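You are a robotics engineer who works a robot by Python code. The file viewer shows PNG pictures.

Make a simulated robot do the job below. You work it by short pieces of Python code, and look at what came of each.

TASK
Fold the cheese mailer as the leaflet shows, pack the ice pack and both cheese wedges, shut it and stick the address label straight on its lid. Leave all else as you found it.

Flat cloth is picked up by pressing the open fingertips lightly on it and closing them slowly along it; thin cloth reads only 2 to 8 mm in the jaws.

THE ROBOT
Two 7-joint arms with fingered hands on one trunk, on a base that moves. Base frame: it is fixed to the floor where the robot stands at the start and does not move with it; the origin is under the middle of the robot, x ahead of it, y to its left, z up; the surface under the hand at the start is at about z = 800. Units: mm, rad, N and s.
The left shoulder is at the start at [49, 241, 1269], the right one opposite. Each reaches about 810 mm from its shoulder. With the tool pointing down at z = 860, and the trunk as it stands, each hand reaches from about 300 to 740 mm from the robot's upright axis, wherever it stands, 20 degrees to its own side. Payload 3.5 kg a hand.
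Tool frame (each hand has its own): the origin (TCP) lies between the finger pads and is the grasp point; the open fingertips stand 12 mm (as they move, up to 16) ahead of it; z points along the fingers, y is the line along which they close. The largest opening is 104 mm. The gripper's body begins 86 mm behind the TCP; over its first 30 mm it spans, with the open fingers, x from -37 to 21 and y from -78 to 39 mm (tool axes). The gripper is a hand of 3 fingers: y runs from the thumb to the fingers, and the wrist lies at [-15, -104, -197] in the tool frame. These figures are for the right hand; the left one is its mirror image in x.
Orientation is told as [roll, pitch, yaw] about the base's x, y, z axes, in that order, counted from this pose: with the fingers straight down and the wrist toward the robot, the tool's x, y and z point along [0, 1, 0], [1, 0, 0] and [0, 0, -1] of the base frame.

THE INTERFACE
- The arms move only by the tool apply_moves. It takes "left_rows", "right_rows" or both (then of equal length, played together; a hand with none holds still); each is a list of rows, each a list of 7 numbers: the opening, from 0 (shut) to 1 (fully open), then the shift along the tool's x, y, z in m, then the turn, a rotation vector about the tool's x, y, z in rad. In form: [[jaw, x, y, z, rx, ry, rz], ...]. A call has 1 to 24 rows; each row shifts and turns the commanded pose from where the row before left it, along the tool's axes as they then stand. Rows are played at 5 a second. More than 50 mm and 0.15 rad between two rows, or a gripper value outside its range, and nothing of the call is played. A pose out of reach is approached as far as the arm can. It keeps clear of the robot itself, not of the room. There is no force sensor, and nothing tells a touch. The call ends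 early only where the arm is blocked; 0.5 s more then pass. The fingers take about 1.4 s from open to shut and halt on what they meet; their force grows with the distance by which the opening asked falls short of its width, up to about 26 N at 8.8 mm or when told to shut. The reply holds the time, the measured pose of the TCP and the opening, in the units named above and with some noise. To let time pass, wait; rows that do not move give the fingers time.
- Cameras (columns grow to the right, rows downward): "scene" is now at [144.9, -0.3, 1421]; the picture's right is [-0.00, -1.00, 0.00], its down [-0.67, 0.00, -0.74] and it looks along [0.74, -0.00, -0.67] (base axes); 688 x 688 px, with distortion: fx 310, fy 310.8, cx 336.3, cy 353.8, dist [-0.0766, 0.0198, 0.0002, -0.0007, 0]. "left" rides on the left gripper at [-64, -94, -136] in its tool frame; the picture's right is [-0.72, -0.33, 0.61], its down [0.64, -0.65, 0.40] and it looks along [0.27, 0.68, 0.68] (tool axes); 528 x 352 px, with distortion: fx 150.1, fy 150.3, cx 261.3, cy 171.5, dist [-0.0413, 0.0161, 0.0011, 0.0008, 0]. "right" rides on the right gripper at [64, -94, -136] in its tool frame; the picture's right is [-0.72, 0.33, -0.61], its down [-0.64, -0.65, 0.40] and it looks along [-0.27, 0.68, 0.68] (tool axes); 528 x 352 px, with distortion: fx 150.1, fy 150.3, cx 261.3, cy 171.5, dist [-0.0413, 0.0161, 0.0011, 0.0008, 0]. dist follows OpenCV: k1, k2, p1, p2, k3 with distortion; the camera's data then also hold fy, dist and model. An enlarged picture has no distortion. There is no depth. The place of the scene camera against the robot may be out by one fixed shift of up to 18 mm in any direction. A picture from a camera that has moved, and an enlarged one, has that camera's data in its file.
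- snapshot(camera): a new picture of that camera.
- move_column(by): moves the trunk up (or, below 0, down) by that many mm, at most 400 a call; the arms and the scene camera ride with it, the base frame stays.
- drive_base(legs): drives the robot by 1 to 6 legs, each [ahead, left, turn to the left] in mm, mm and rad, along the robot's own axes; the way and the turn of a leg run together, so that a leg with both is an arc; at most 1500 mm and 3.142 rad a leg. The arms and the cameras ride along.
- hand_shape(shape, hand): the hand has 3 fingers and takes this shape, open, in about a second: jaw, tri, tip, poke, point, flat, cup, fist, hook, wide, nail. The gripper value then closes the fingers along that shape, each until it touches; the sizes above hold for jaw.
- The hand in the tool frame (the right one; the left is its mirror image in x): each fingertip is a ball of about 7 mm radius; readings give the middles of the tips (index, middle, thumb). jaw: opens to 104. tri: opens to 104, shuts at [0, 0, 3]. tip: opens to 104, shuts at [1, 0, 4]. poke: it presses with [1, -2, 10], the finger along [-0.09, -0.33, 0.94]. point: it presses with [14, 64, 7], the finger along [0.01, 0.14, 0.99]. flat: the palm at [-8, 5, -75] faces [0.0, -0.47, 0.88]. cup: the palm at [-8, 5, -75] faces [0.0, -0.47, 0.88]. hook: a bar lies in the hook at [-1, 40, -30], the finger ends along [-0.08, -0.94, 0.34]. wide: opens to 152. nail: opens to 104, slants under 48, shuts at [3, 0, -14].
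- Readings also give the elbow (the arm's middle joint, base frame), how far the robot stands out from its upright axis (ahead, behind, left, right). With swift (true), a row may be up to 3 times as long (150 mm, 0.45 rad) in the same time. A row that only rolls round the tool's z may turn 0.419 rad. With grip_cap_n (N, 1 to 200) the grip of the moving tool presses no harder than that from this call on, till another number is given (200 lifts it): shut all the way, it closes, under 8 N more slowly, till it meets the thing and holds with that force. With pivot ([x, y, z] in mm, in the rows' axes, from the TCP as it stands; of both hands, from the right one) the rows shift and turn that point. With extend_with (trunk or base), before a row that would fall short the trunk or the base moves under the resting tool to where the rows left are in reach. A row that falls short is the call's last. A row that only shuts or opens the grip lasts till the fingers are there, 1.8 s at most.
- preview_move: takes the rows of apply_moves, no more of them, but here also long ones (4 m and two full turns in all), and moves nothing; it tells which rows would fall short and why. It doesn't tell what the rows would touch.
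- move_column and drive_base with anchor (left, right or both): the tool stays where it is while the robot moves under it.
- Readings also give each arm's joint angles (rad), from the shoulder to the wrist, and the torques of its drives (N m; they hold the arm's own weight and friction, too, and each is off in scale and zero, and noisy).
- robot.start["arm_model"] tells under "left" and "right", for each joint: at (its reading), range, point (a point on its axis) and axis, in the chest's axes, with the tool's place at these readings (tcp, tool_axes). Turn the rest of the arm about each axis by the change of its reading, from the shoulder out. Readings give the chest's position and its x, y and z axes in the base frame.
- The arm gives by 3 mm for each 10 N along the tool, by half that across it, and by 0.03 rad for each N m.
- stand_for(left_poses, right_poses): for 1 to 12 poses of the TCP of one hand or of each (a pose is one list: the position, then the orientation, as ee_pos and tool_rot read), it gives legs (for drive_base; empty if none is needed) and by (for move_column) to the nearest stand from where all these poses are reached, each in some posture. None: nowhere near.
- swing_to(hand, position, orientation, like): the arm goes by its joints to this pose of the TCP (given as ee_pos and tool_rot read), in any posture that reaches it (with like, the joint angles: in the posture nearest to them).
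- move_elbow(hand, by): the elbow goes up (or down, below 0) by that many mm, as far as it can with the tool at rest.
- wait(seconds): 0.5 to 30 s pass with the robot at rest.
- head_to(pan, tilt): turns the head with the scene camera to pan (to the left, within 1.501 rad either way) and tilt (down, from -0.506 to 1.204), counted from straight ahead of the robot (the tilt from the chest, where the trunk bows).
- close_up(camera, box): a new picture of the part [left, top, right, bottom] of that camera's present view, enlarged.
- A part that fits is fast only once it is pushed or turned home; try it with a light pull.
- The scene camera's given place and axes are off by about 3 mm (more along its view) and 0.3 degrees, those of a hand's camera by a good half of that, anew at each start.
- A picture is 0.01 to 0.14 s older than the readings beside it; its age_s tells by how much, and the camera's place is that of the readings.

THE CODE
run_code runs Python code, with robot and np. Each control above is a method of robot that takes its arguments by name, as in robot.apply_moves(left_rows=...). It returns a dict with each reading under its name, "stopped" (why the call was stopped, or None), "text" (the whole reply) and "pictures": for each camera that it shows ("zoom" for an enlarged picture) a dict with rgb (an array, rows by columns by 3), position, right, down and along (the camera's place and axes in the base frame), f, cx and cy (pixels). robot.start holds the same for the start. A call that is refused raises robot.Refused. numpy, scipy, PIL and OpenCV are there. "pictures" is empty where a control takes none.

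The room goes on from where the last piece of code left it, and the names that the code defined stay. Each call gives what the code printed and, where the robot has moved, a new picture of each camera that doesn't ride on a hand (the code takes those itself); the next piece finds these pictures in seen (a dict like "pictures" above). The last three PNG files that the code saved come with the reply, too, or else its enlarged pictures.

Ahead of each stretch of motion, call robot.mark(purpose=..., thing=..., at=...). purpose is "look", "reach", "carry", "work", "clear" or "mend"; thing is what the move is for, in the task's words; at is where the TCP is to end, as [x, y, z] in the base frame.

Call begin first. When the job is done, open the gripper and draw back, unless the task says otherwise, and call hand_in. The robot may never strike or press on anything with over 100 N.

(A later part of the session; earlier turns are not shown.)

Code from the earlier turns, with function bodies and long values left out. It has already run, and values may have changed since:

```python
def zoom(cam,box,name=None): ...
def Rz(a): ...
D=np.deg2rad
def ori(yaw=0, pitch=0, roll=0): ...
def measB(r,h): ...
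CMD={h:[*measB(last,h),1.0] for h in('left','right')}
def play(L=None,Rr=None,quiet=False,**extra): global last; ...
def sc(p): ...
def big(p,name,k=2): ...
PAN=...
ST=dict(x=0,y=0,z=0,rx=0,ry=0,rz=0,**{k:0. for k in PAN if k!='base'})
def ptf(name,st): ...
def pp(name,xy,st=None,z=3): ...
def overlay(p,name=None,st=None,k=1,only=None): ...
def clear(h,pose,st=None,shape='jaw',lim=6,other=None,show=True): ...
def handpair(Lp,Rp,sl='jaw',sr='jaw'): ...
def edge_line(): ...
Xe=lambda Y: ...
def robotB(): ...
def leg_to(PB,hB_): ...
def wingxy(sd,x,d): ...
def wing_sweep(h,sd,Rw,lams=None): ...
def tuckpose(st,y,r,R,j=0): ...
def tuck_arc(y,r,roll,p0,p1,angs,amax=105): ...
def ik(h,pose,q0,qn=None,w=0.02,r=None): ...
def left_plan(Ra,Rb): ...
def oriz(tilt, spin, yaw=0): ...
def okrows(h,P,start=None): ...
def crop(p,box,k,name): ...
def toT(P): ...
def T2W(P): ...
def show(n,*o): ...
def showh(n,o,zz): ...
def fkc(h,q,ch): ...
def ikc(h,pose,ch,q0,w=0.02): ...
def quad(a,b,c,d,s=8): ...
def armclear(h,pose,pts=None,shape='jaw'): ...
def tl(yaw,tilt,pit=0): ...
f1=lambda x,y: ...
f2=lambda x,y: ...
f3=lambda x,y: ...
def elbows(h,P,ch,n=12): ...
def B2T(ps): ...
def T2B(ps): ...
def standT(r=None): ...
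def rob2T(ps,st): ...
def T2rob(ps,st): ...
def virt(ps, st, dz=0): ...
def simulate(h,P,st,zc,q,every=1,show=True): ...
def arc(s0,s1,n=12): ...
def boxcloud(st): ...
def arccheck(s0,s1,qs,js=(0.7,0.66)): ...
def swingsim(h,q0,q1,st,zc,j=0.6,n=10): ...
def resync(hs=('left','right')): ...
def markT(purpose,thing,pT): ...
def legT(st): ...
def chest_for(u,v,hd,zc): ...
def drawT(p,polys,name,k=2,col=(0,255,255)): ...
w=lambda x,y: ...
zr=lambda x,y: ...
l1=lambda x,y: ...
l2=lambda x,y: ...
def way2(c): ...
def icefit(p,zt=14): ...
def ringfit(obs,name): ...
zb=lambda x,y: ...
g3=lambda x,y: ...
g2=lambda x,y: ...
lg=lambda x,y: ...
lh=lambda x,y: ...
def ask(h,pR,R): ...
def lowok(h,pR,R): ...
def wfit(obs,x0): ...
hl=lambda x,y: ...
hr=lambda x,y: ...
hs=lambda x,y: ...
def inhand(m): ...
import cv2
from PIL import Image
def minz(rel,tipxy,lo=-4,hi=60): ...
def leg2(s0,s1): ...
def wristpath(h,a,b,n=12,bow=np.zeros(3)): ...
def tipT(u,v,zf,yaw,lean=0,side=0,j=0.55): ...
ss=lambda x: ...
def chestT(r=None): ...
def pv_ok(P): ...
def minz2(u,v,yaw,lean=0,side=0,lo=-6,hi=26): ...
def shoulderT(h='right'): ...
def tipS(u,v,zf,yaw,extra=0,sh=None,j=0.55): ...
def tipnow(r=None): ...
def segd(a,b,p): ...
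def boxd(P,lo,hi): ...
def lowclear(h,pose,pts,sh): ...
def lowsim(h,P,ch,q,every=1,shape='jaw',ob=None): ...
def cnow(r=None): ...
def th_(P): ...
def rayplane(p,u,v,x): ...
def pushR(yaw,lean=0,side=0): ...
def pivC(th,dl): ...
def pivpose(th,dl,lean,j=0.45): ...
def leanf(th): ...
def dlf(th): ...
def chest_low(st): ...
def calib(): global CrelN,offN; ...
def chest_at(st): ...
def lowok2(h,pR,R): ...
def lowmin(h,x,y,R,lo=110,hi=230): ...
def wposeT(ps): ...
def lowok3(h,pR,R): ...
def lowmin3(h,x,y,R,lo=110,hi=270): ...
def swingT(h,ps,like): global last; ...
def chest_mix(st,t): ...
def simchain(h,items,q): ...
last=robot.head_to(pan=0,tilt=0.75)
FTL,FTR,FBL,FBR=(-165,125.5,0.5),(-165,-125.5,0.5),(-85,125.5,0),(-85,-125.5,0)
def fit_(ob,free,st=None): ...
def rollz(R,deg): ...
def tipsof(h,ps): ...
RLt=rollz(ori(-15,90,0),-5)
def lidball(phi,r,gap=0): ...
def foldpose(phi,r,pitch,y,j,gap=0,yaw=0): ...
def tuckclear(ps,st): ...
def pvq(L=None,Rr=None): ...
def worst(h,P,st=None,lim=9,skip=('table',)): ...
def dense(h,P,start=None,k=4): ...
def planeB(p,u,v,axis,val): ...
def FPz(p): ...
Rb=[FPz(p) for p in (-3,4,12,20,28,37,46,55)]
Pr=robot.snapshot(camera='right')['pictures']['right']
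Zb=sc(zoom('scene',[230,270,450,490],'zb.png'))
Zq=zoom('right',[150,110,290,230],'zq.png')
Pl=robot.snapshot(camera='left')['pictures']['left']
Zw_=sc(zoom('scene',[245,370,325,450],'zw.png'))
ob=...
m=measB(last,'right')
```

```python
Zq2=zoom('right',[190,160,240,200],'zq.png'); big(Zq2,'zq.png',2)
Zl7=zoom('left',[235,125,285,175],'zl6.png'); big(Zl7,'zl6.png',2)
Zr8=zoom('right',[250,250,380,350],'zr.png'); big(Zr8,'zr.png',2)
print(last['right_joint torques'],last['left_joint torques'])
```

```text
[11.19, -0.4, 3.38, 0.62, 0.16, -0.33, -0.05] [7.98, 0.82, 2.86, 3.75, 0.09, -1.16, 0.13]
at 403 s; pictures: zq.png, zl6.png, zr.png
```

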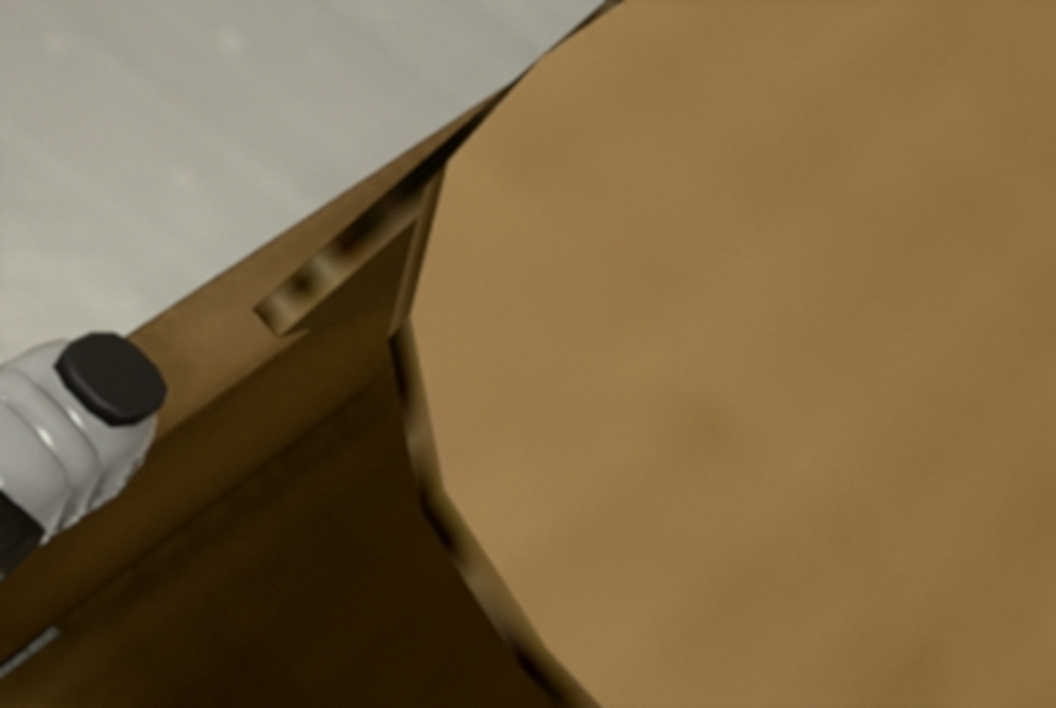

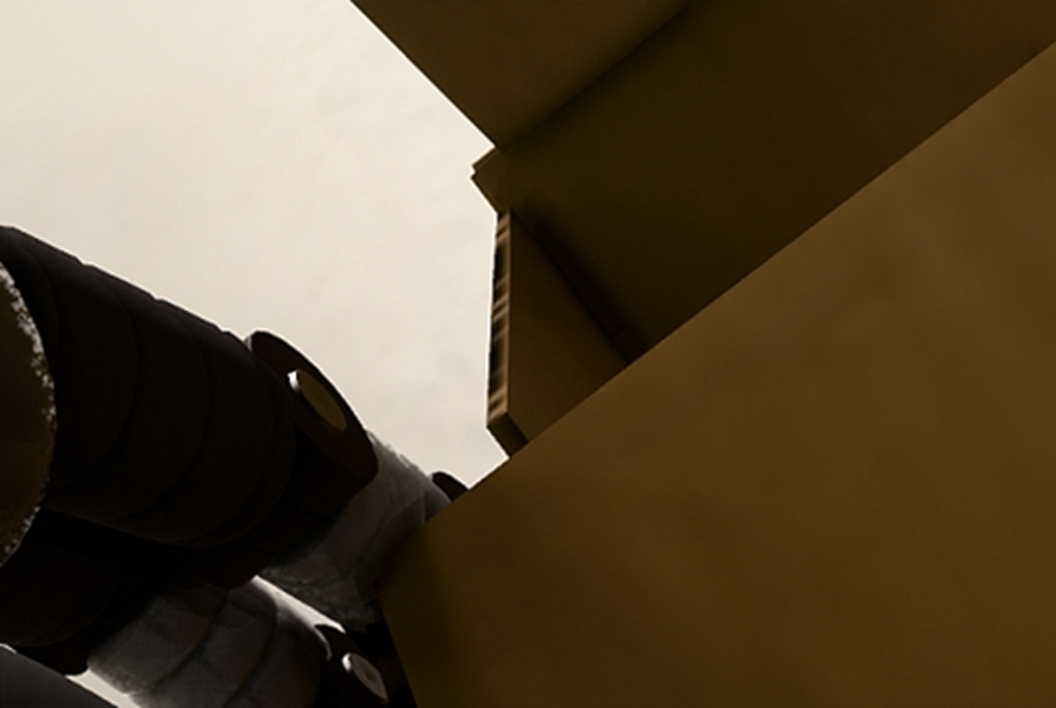

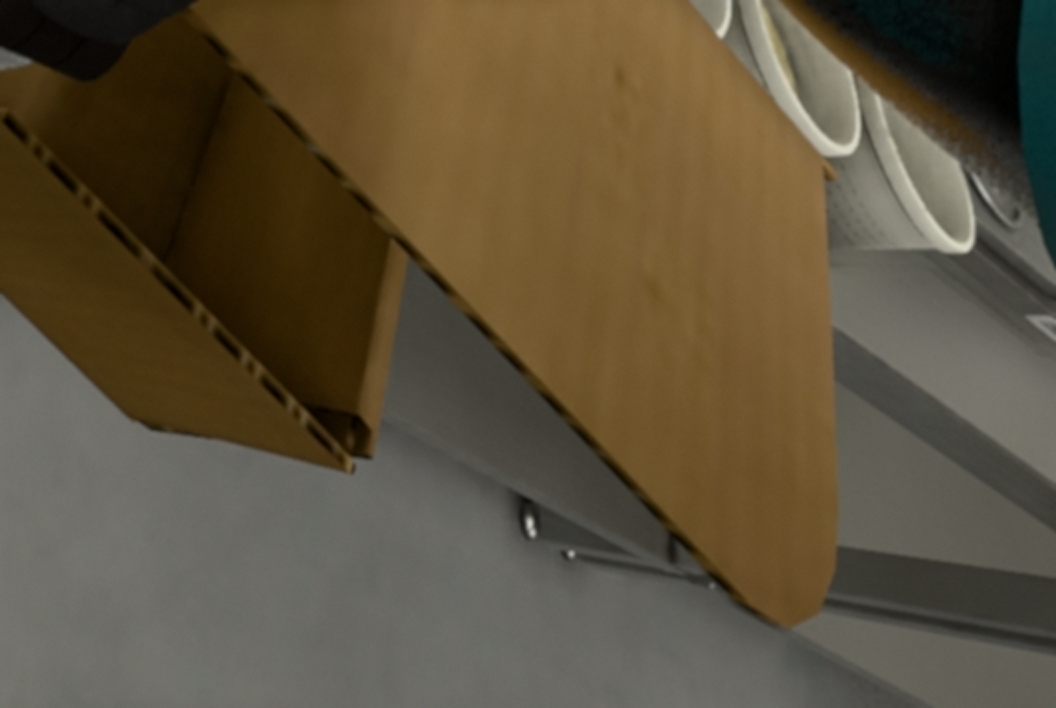

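```python
piv=np.array([-66,126.,0])
def stY(rz,phi):
    c=piv-Rz(D(rz))@piv; return dict(ST,x=c[0],y=c[1],z=1.5,rx=0,ry=0,rz=rz,lid=phi)
print(stY(-11,50)['x'],stY(-11,50)['y'])
def fold2(rz,phi,r,pitch,yb):
    st=stY(rz,phi); c=pp('lid',(167+r,yb,-7),st); R=ori(rz*0.3,pitch,0); return [c-R@np.array([-2.5,59,3.6]),R,1.0]
print(fold2(-11,51,128,6,65)[0],CMD['right'][0])
Rb=[fold2(rz,p,r,pt,65) for rz,p,r,pt in [(-9.5,58,128,6),(-7.5,65,127,6),(-5.5,72,126,7),(-4,78,125,8),(-3,83,124,9),(-2.5,86,124,10),(-2.5,87.5,124,10)]]
print([np.round(x[0]) for x in Rb],pvq(None,Rb),handpair(CMD['left'],Rb[-1]))
markT("mend","cheese mailer",B2T(Rb[-1])[0]); play(None,Rb)
print(last['left_fingertips'],last['left_finger_gap'],last['right_fingertips'])
Pr=robot.snapshot(camera='right')['pictures']['right']; big(Pr,'r.png',2)
Pl=robot.snapshot(camera='left')['pictures']['left']; big(Pl,'l.png',2)
Zb=sc(zoom('scene',[230,290,450,510],'zb.png'))
```

```text
-25.254539309898817 -10.27841880925763
[-77.71  60.6  171.19] [-78.59  52.5  168.49]
[array([-86.,  63., 159.]), array([-91.,  65., 146.]), array([-95.,  66., 130.]), array([-97.,  67., 117.]), array([-97.,  67., 105.]), array([-98.,  67.,  98.]), array([-98.,  67.,  94.])] every row is in reach (np.float64(46.3), np.str_('itip'), np.str_('itip'))
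left tcp [-65.51 129.62  42.  ] err [2.49 2.12 0.5 ] rot err deg [ 0.12 -0.08 -0.09] gap 82.0 q [ 0.43  0.32 -1.09  0.98 -2.21 -1.37  2.85]
right tcp [-102.56   67.67   96.2 ] err [-4.36  0.61  1.86] rot err deg [ 0.22 -0.66  0.25] gap 91.6 q [ 1.48  0.03 -1.79  1.73  0.5  -1.6   1.86]
[[-5.9, 47.0, 4.0], [10.6, 34.7, 4.1], [1.3, -48.9, 4.2]] 82.0 [[6.3, 51.5, 4.2], [-10.4, 58.2, 4.0], [0.5, -59.4, -0.4]]
at 408 s; pictures: scene, r.png, l.png, zb.png
```

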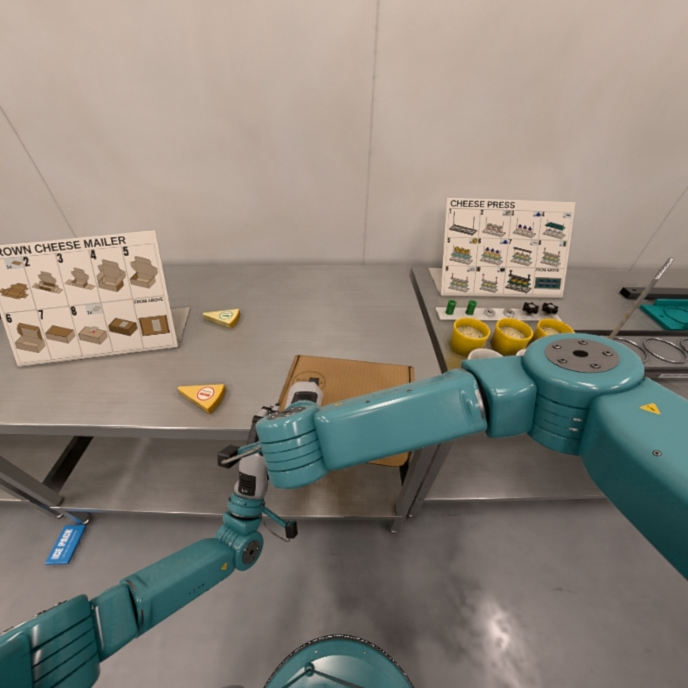

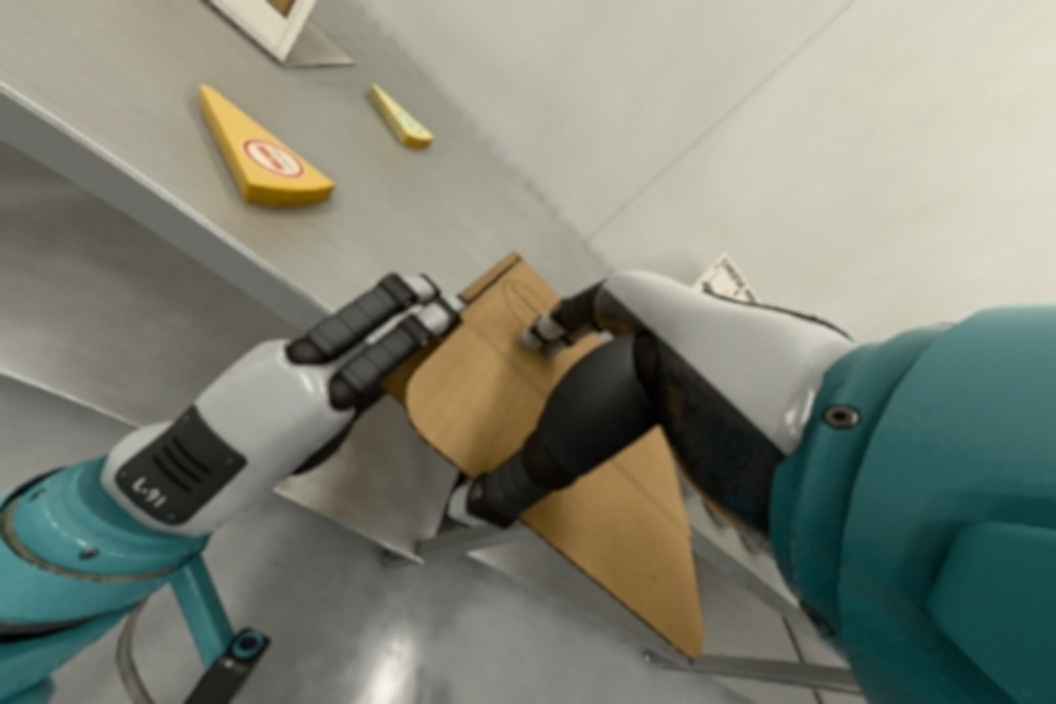

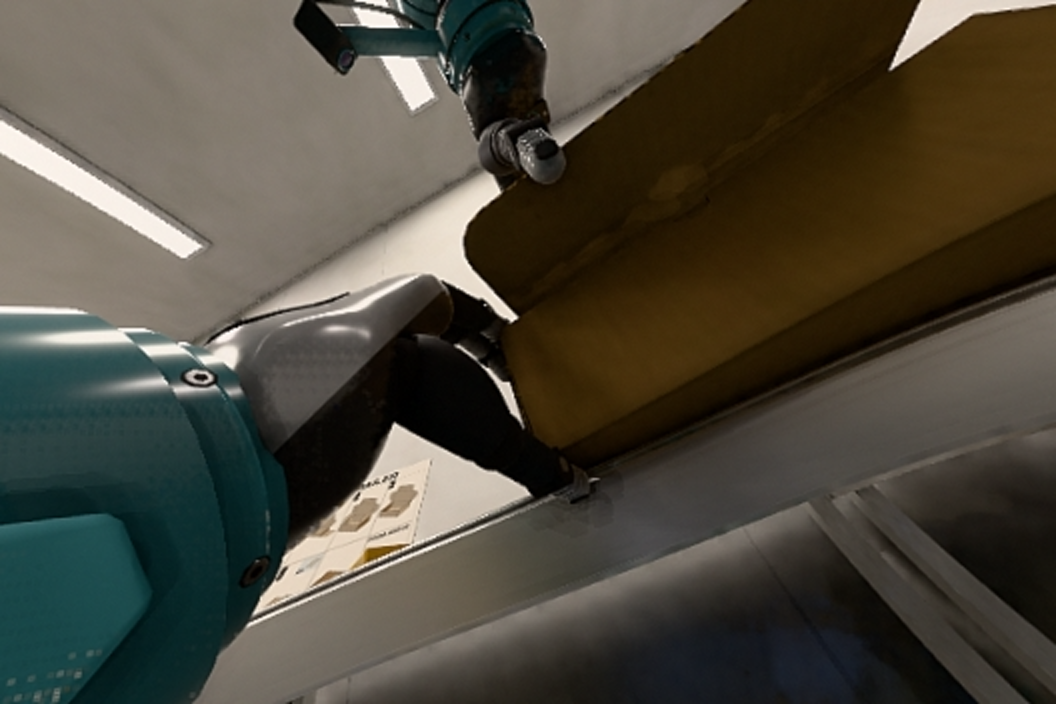

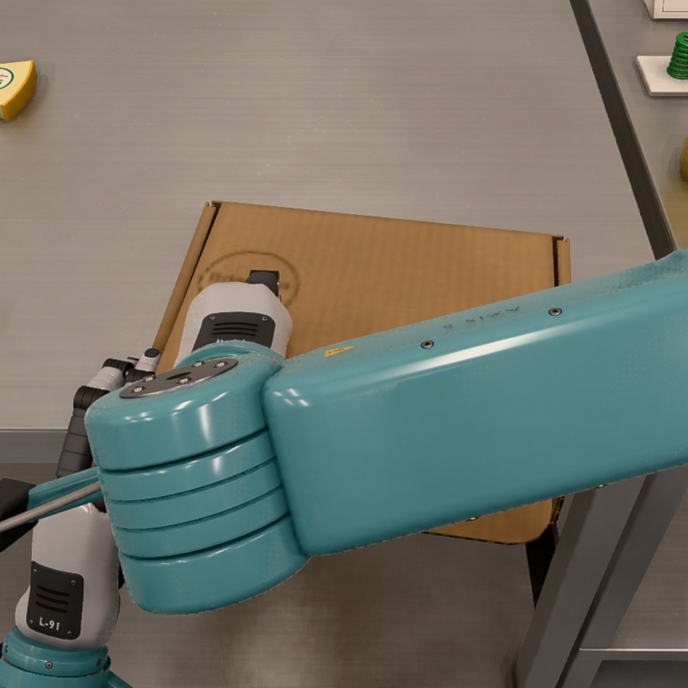

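```python
ST.update(x=-16,y=-7,z=1,rx=0,ry=0,rz=-7,lid=89,tuck=10)
Zq=zoom('right',[170,110,300,230],'zq.png'); big(Zq,'zq.png',2)
Zl7=zoom('left',[225,120,325,250],'zl6.png'); big(Zl7,'zl6.png',2)
Zb2=sc(zoom('scene',[255,335,335,415],'zb.png'))
```

```text
at 411 s; pictures: zq.png, zl6.png, zb.png
```

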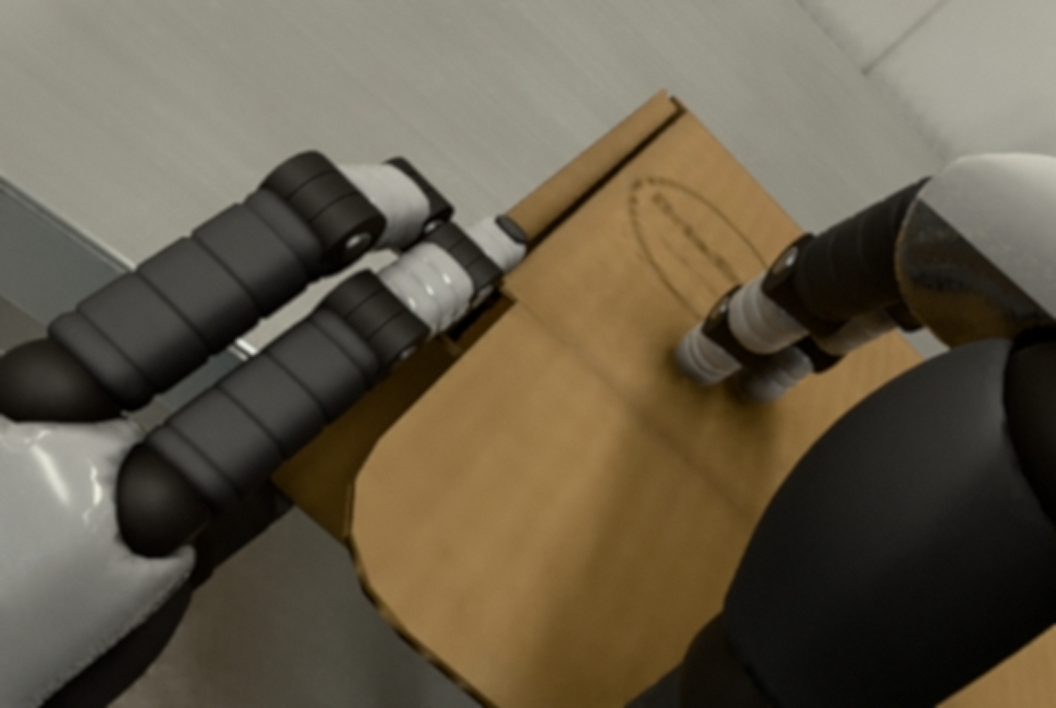

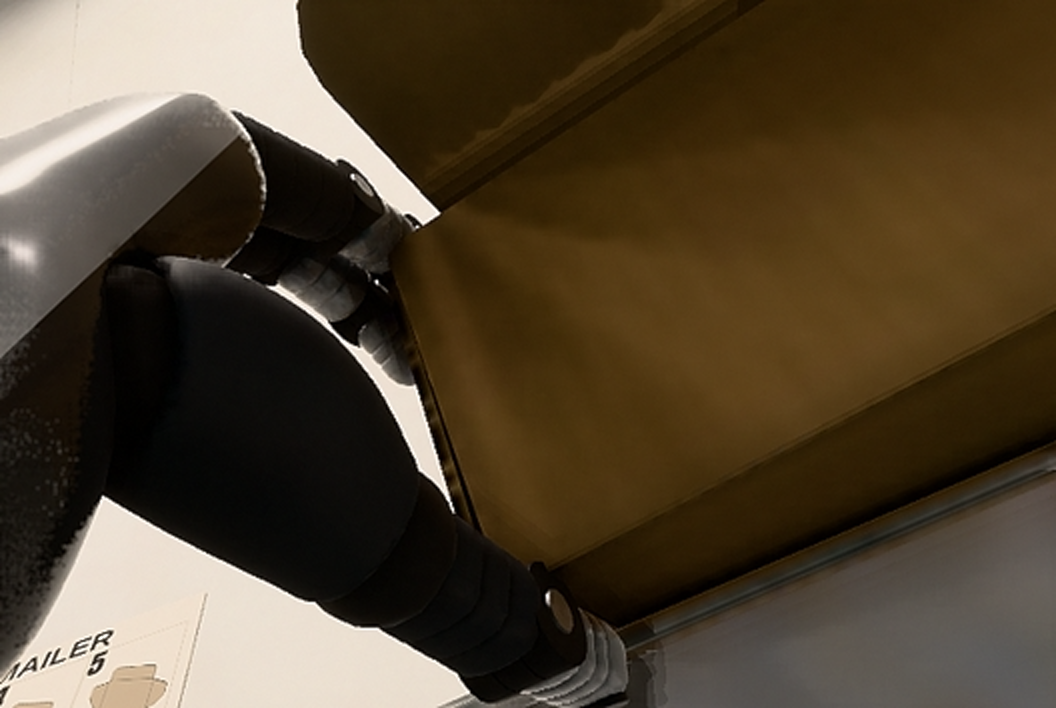

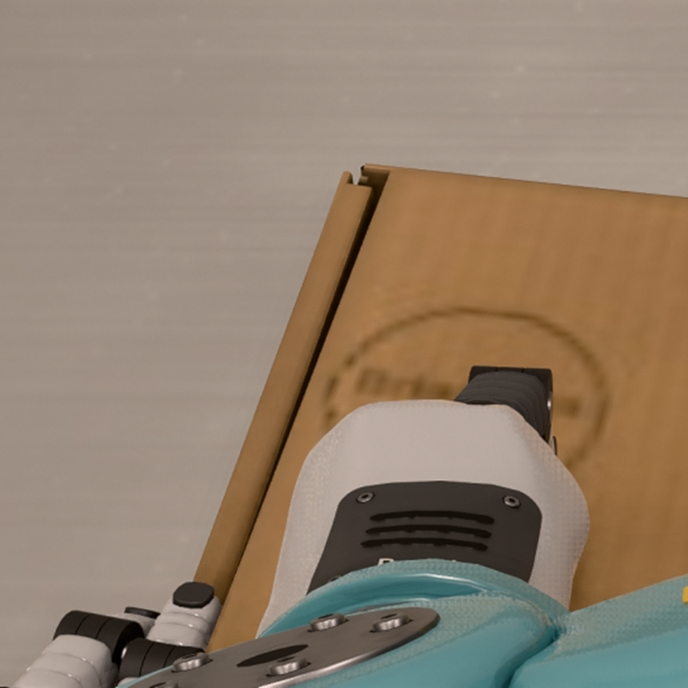

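```python
print(ST)
for h in ('left','right'):
    print(h, np.round(CMD[h][0],1), np.round(CMD[h][2],3))
print(standT())
```

```text
{'x': -16, 'y': -7, 'z': 1, 'rx': 0, 'ry': 0, 'rz': -7, 'front': 87.16933399446515, 'back': 89, 'lid': 89, 'tuck': 10, 'feL': 90, 'beL': 90, 'sideL': 90, 'topL': 82, 'inL': 98, 'wingL': 84.03930566825099, 'feR': 90, 'beR': 90, 'sideR': 90, 'topR': 82, 'inR': 98, 'wingR': 103.35577178698193}
left [-68.  127.5  41.5] 0.7
right [-98.2  67.1  94.3] 1.0
(np.float64(-521.262446723275), np.float64(-1092.3962933093765), np.float64(0.5156620156177414))
at 411 s; pictures: none, as the robot has not moved
```

```python
Ps=sc(robot.snapshot(camera='scene')['pictures']['scene'])
Zs=sc(zoom('scene',(200,330,480,610)))
overlay(Zs,'a.png',only=('lid','tuck','front','sideL','sideR','back','base'))
Pl=robot.snapshot(camera='left')['pictures']['left']; Pr=robot.snapshot(camera='right')['pictures']['right']
overlay(Pl,'b.png',k=2,only=('lid','tuck','front','sideL','sideR','back','base'))
overlay(Pr,'c.png',k=2,only=('lid','tuck','front','sideL','sideR','back','base'))
print(Zs['rgb'].shape, last['text'][:1500])
for k in PAN: print(k,PAN[k][0] if not hasattr(PAN[k][0],'shape') else '',np.round(PAN[k][2]).tolist())
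```

```text
(688, 688, 3) time: 406.6
left_ee_pos: [615.2, -820.7, 842.0]
left_tool_rot: [-1.581, -1.486, 1.66]
left_finger_gap: 82.0
left_shape: jaw
left_fingertips: [[-5.9, 47.0, 4.0], [10.6, 34.7, 4.1], [1.3, -48.9, 4.2]]
left_joint angles: [0.435, 0.318, -1.089, 0.984, -2.211, -1.372, 2.852]
left_joint torques: [5.8, -0.56, 0.85, 3.41, -0.77, -1.22, 0.3]
left_elbow: [219.3, -776.2, 926.0]
right_ee_pos: [601.1, -891.5, 896.2]
right_tool_rot: [0.004, -0.186, 0.333]
right_finger_gap: 91.6
right_shape: jaw
right_fingertips: [[6.3, 51.5, 4.2], [-10.4, 58.2, 4.0], [0.5, -59.4, -0.4]]
right_joint angles: [1.478, 0.03, -1.794, 1.728, 0.504, -1.6, 1.861]
right_joint torques: [12.24, 0.34, 5.24, -0.08, -0.75, 0.15, 0.09]
right_elbow: [592.1, -1197.3, 1130.2]
right joints allow a turn about the tool's z of: [1.396, -1.396]
trunk travel left (down, up): [-299.0, 455.0]
robot x, y, heading: [177.8, -1126.4, 0.373]
stands out: [550.0, 240.0, 387.0, 299.0]
chest position: [220.7, -1108.1, 1203.7]
chest axes: [[0.9219, 0.3656, -0.1285], [-0.3686, 0.9296, 0.0002], [0.1196, 0.0472, 0.9917]]
head pan, tilt: [0.002, 0.752]
base None [[-85, -129], [-85, 129], [85, 129], [85, -129]]
front base [[-85.0, -126.0], [-165.0, -126.0], [-165.0, -11.0], [-154.0, 0.0], [-165.0, 11.0], [-165.0, 126.0], [-85.0, 126.0]]
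back base [[85.0, -126.0], [167.0, -126.0], [167.0, 126.0], [85.0, 126.0]]
lid back [[167, -117], [331, -117], [331, 117], [167, 117]]
tuck lid [[331, -113], [392, -113], [407, -98], [407, 98], [392, 113], [331, 113]]
feL front [[-87.0, 126.0], [-87.0, 202.0], [-90.0, 205.0], [-148.0, 205.0], [-160.0, 180.0], [-163.0, 126.0]]
beL back [[87.0, 126.0], [87.0, 202.0], [90.0, 205.0], [150.0, 205.0], [161.0, 180.0], [164.0, 126.0]]
sideL base [[-86, 129], [-86, 210], [86, 210], [86, 129]]
topL sideL [[-82, 210], [-82, 217], [82, 217], [82, 210]]
inL topL [[-82, 217], [-79, 296], [-61, 296], [-59, 299], [-31, 299], [-29, 296], [29, 296], [31, 299], [59, 299], [61, 296], [79, 296], [82, 217]]
wingL lid [[168, 117], [171, 132], [180, 147], [200, 166], [239, 190], [300, 190], [324, 120]]
feR front [[-87.0, -126.0], [-87.0, -202.0], [-90.0, -205.0], [-148.0, -205.0], [-160.0, -180.0], [-163.0, -126.0]]
beR back [[87.0, -126.0], [87.0, -202.0], [90.0, -205.0], [150.0, -205.0], [161.0, -180.0], [164.0, -126.0]]
sideR base [[-86, -129], [-86, -210], [86, -210], [86, -129]]
topR sideR [[-82, -210], [-82, -217], [82, -217], [82, -210]]
inR topR [[-82, -217], [-79, -296], [-61, -296], [-59, -299], [-31, -299], [-29, -296], [29, -296], [31, -299], [59, -299], [61, -296], [79, -296], [82, -217]]
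wingR lid [[168, -117], [171, -132], [180, -147], [200, -166], [239, -190], [300, -190], [324, -120]]
at 413 s; pictures: a.png, b.png, c.png
```

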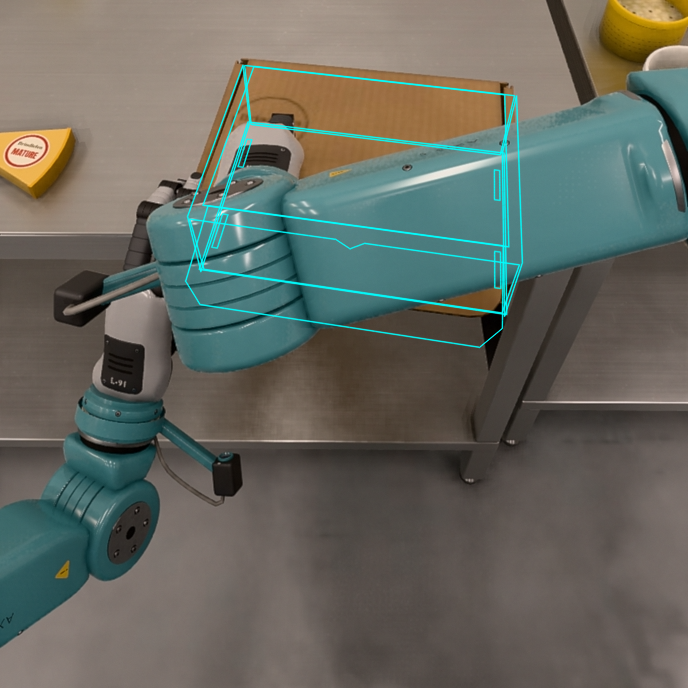

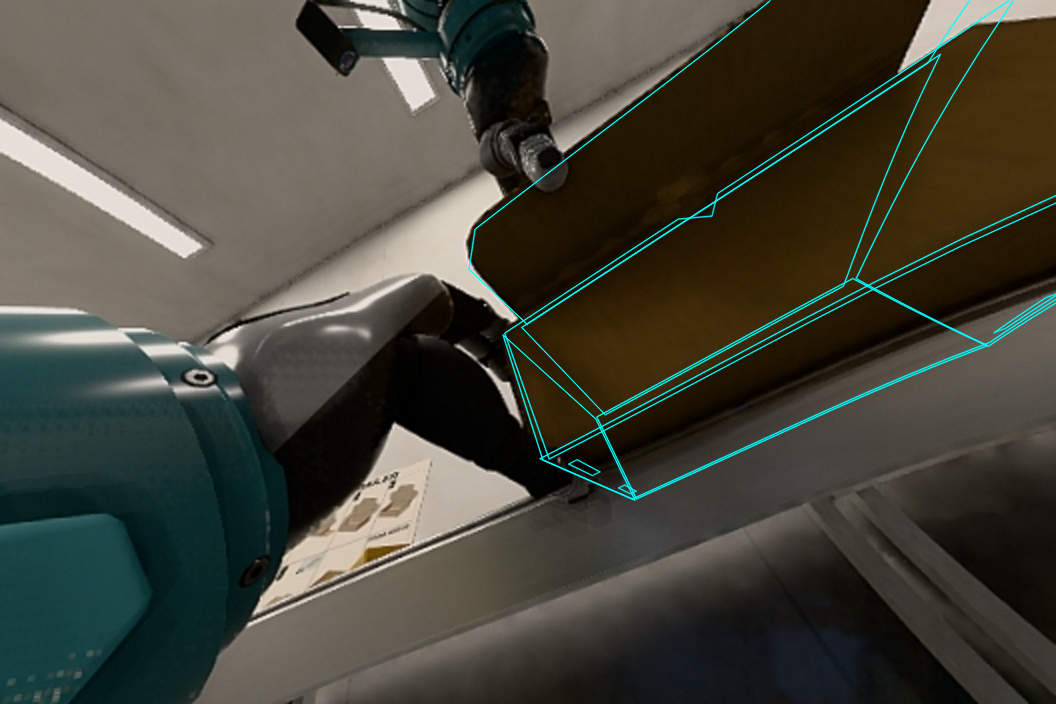

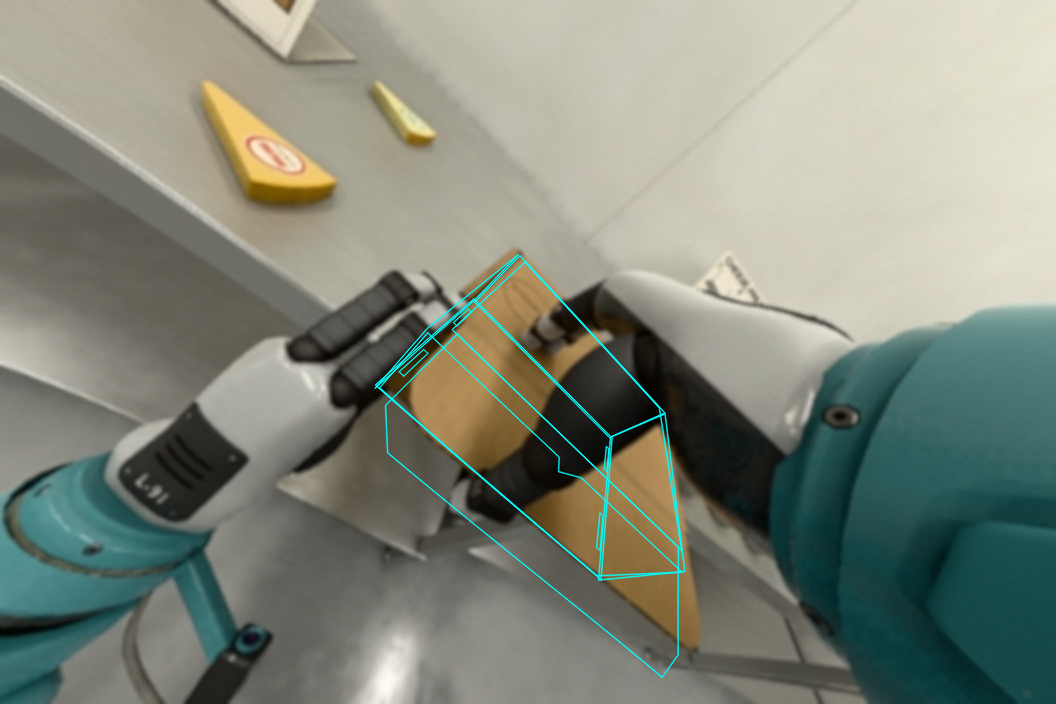

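```python
Za=sc(zoom('scene',(270,340,430,500),'a.png'))
Zl=zoom('left',(200,100,400,300),'b.png')
Zr=zoom('right',(160,100,360,340),'c.png')
print(Za['rgb'].shape,Zl['rgb'].shape,Zr['rgb'].shape)
print(FTL,FTR,FBL,FBR)
```

```text
(688, 688, 3) (354, 528, 3) (354, 528, 3)
(-165, 125.5, 0.5) (-165, -125.5, 0.5) (-85, 125.5, 0) (-85, -125.5, 0)
at 416 s; pictures: a.png, b.png, c.png
```

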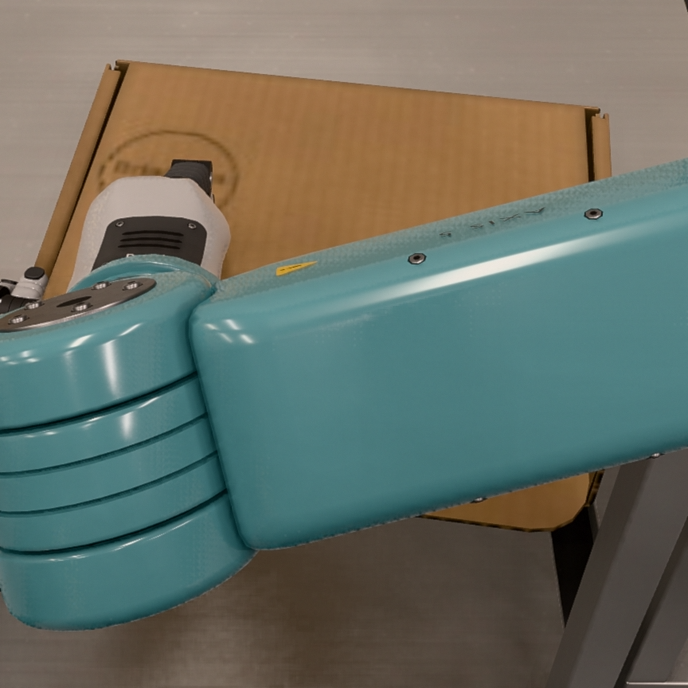

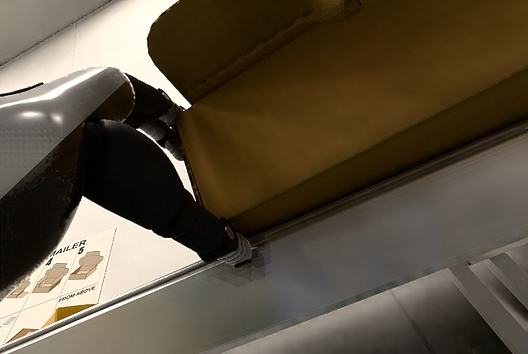

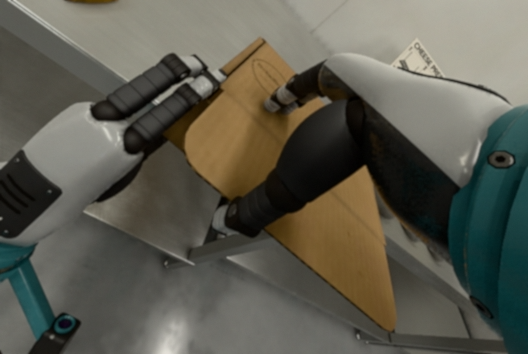

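```python
s=dict(ST)
ob=[((Za,130,61),'lid',(167,117,0)),((Za,585,107),'lid',(167,-117,0)),((Za,107,65),'topL',(82,210,0)),((Za,609,114),'topR',(82,-210,0)),
    ((Zl,182,112),'front',FTL),((Zr,385,243),'lid',(331,-117,0)),((Zr,263,37),'topL',(82,210,0))]
fit_(ob,['x','y','rz'],s)
s2=dict(ST); fit_(ob,['x','y','z','rz','rx','ry'],s2)
for n,xy in [('lid',(167,117,0)),('lid',(331,117,0)),('topL',(82,210,0)),('topL',(82,217,0)),('topL',(-82,213.5,0)),('back',(167,0,0)),('front',FTL)]:
    print(n,xy,np.round(pp(n,xy,dict(ST,x=0,y=0,z=0,rz=0)),1))
s['tuck']=0
a=overlay(Za,None,st=s,only=('lid','tuck','topL','topR')); Image.fromarray(a).save('a.png')
overlay(Zl,'b.png',st=s,k=2,only=('lid','tuck','front','base')); overlay(Zr,'c.png',st=s,k=2,only=('lid','tuck','topL','topR'))
```

```text
{'x': -7.3, 'y': -7.2, 'rz': -5.0} res [1.84 2.5  1.92 1.3  3.85 2.33 4.38]
{'x': -8.3, 'y': -5.4, 'z': 2.6, 'rz': -4.8, 'rx': 1.3, 'ry': 1.4} res [1.62 1.02 0.64 0.49 0.59 0.9  2.55]
lid (167, 117, 0) [ 86.5 117.   85. ]
lid (331, 117, 0) [-77.4 117.   90.7]
topL (82, 210, 0) [ 82.  129.2  84. ]
topL (82, 217, 0) [ 82.  122.3  85. ]
topL (-82, 213.5, 0) [-82.  125.7  84.5]
back (167, 0, 0) [87.9  0.  83.5]
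front (-165, 125.5, 0.5) [-89.9 125.5  81.4]
at 416 s; pictures: a.png, b.png, c.png
```

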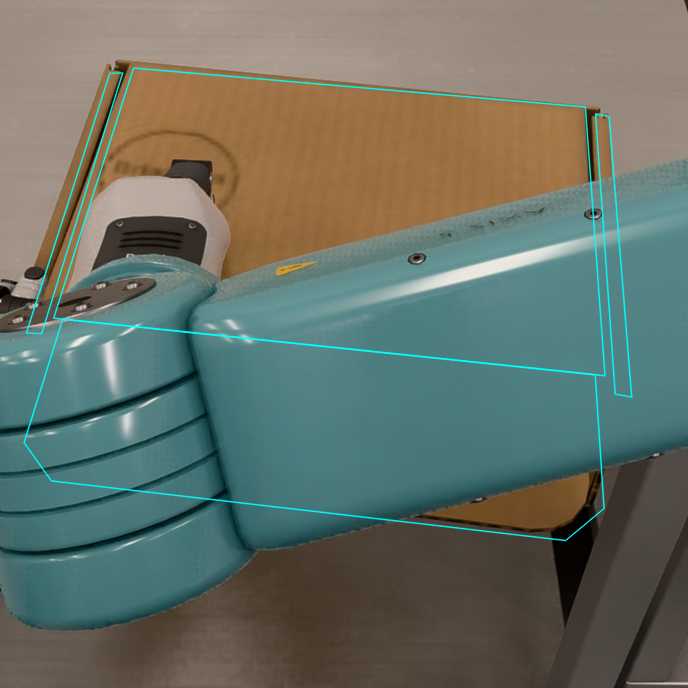

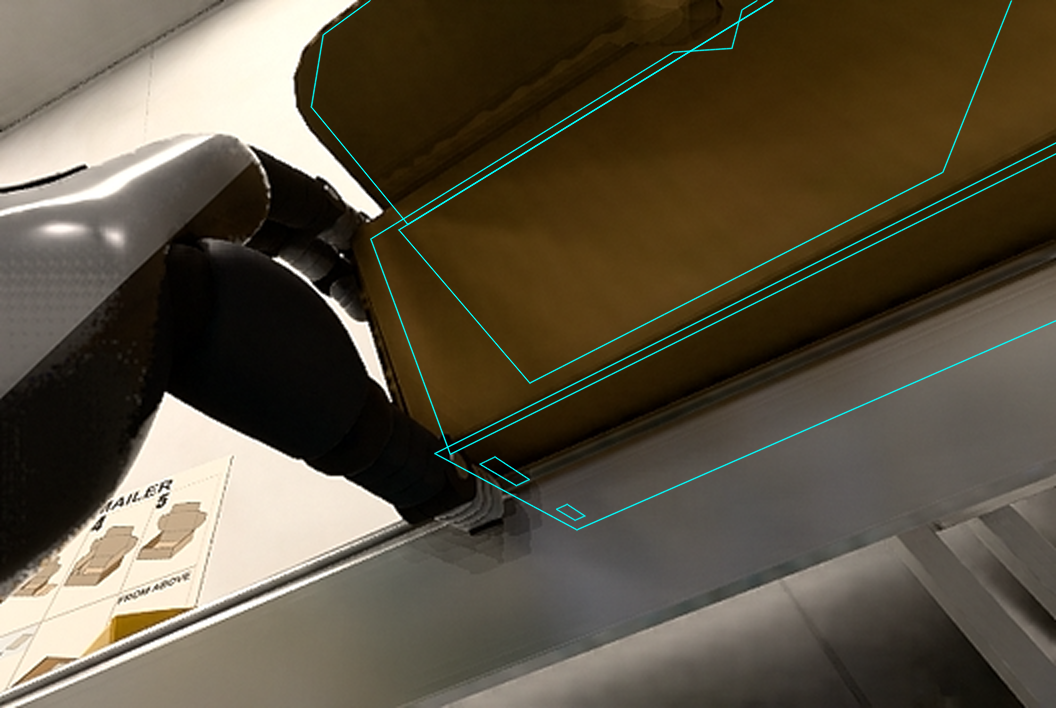

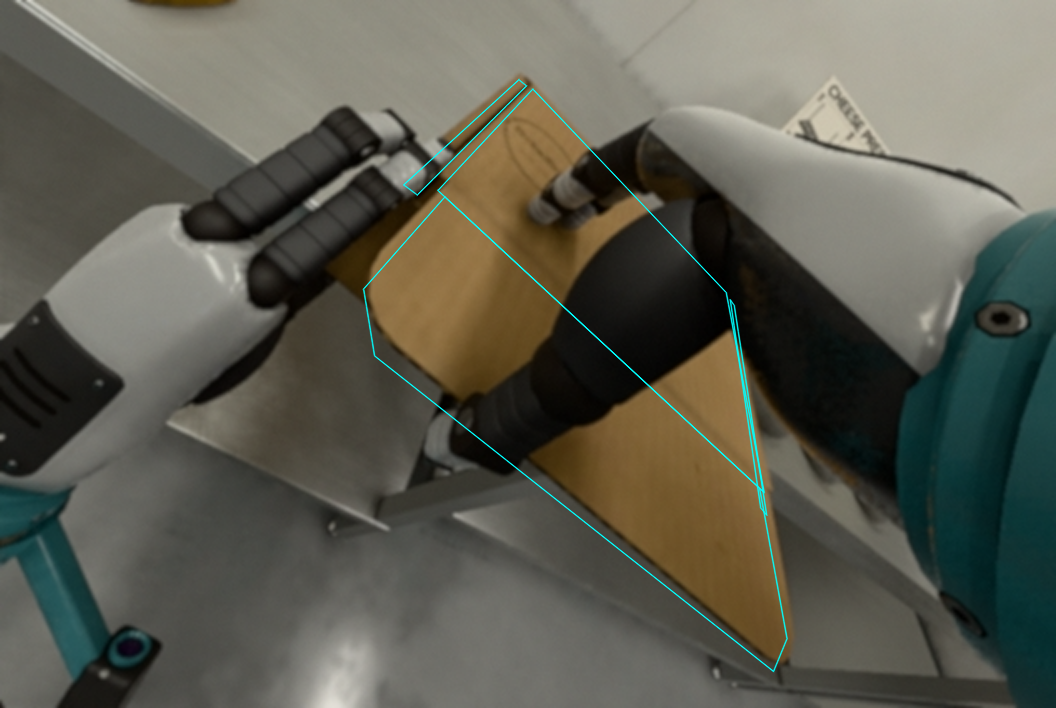

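```python
ST.update(x=-7.8,y=-6.2,z=0,rz=-4.9,rx=0,ry=0,tuck=0,lid=90.5)
def boxT(st=None):
    st=st or ST; return ptf('base',st)
def inbox(p,st=None):
    R,t=boxT(st); return (np.array(p)-t)@R
def frombox(p,st=None):
    R,t=boxT(st); return np.array(p)@R.T+t
for h in ('left','right'):
    p,R=measB(last,h)
    print(h,np.round(inbox(np.array(last[h+'_fingertips'])@R.T+p),1).tolist(), np.round(inbox(p),1))
print(np.round(inbox([[-48,132,0],[-41,-127,0]]),1))
print(np.round(RLt,3)); print(np.round(ori(-15,90,0),3), np.round(ori(-15,90,-5),3))
```

```text
left [[-65.5, 127.8, 89.3], [-62.7, 143.0, 75.7], [-65.4, 126.8, -6.8]] [-69.1 130.4  42. ]
right [[-50.0, 75.7, 101.6], [-42.2, 59.6, 103.0], [-159.0, 61.6, 85.6]] [-100.7   65.5   96.2]
[[ -51.9  134.3    0. ]
 [ -22.8 -123.2    0. ]]
[[ 0.26  0.02  0.97]
 [ 0.96  0.08 -0.26]
 [-0.09  1.   -0.  ]]
[[ 0.26  0.    0.97]
 [ 0.97 -0.   -0.26]
 [ 0.    1.   -0.  ]] [[ 0.26  0.02  0.97]
 [ 0.96  0.08 -0.26]
 [-0.09  1.   -0.  ]]
at 416 s; pictures: none, as the robot has not moved
```

```python
Zr2=zoom('right',(180,115,300,215)); big(Zr2,'a.png',2) if False else Image.fromarray(cv2.resize(Zr2['rgb'],None,fx=2,fy=2,interpolation=cv2.INTER_CUBIC)).save('a.png')
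Zl2=zoom('left',(215,60,335,200)); im=(255*(Zl2['rgb']/255.)**0.55).astype(np.uint8); Image.fromarray(cv2.resize(im,None,fx=2,fy=2,interpolation=cv2.INTER_CUBIC)).save('b.png')
Zs2=sc(zoom('scene',(255,370,335,450),'c.png'))
print(Zr2['rgb'].shape,Zl2['rgb'].shape)
```

```text
(354, 528, 3) (354, 528, 3)
at 419 s; pictures: a.png, b.png, c.png
```

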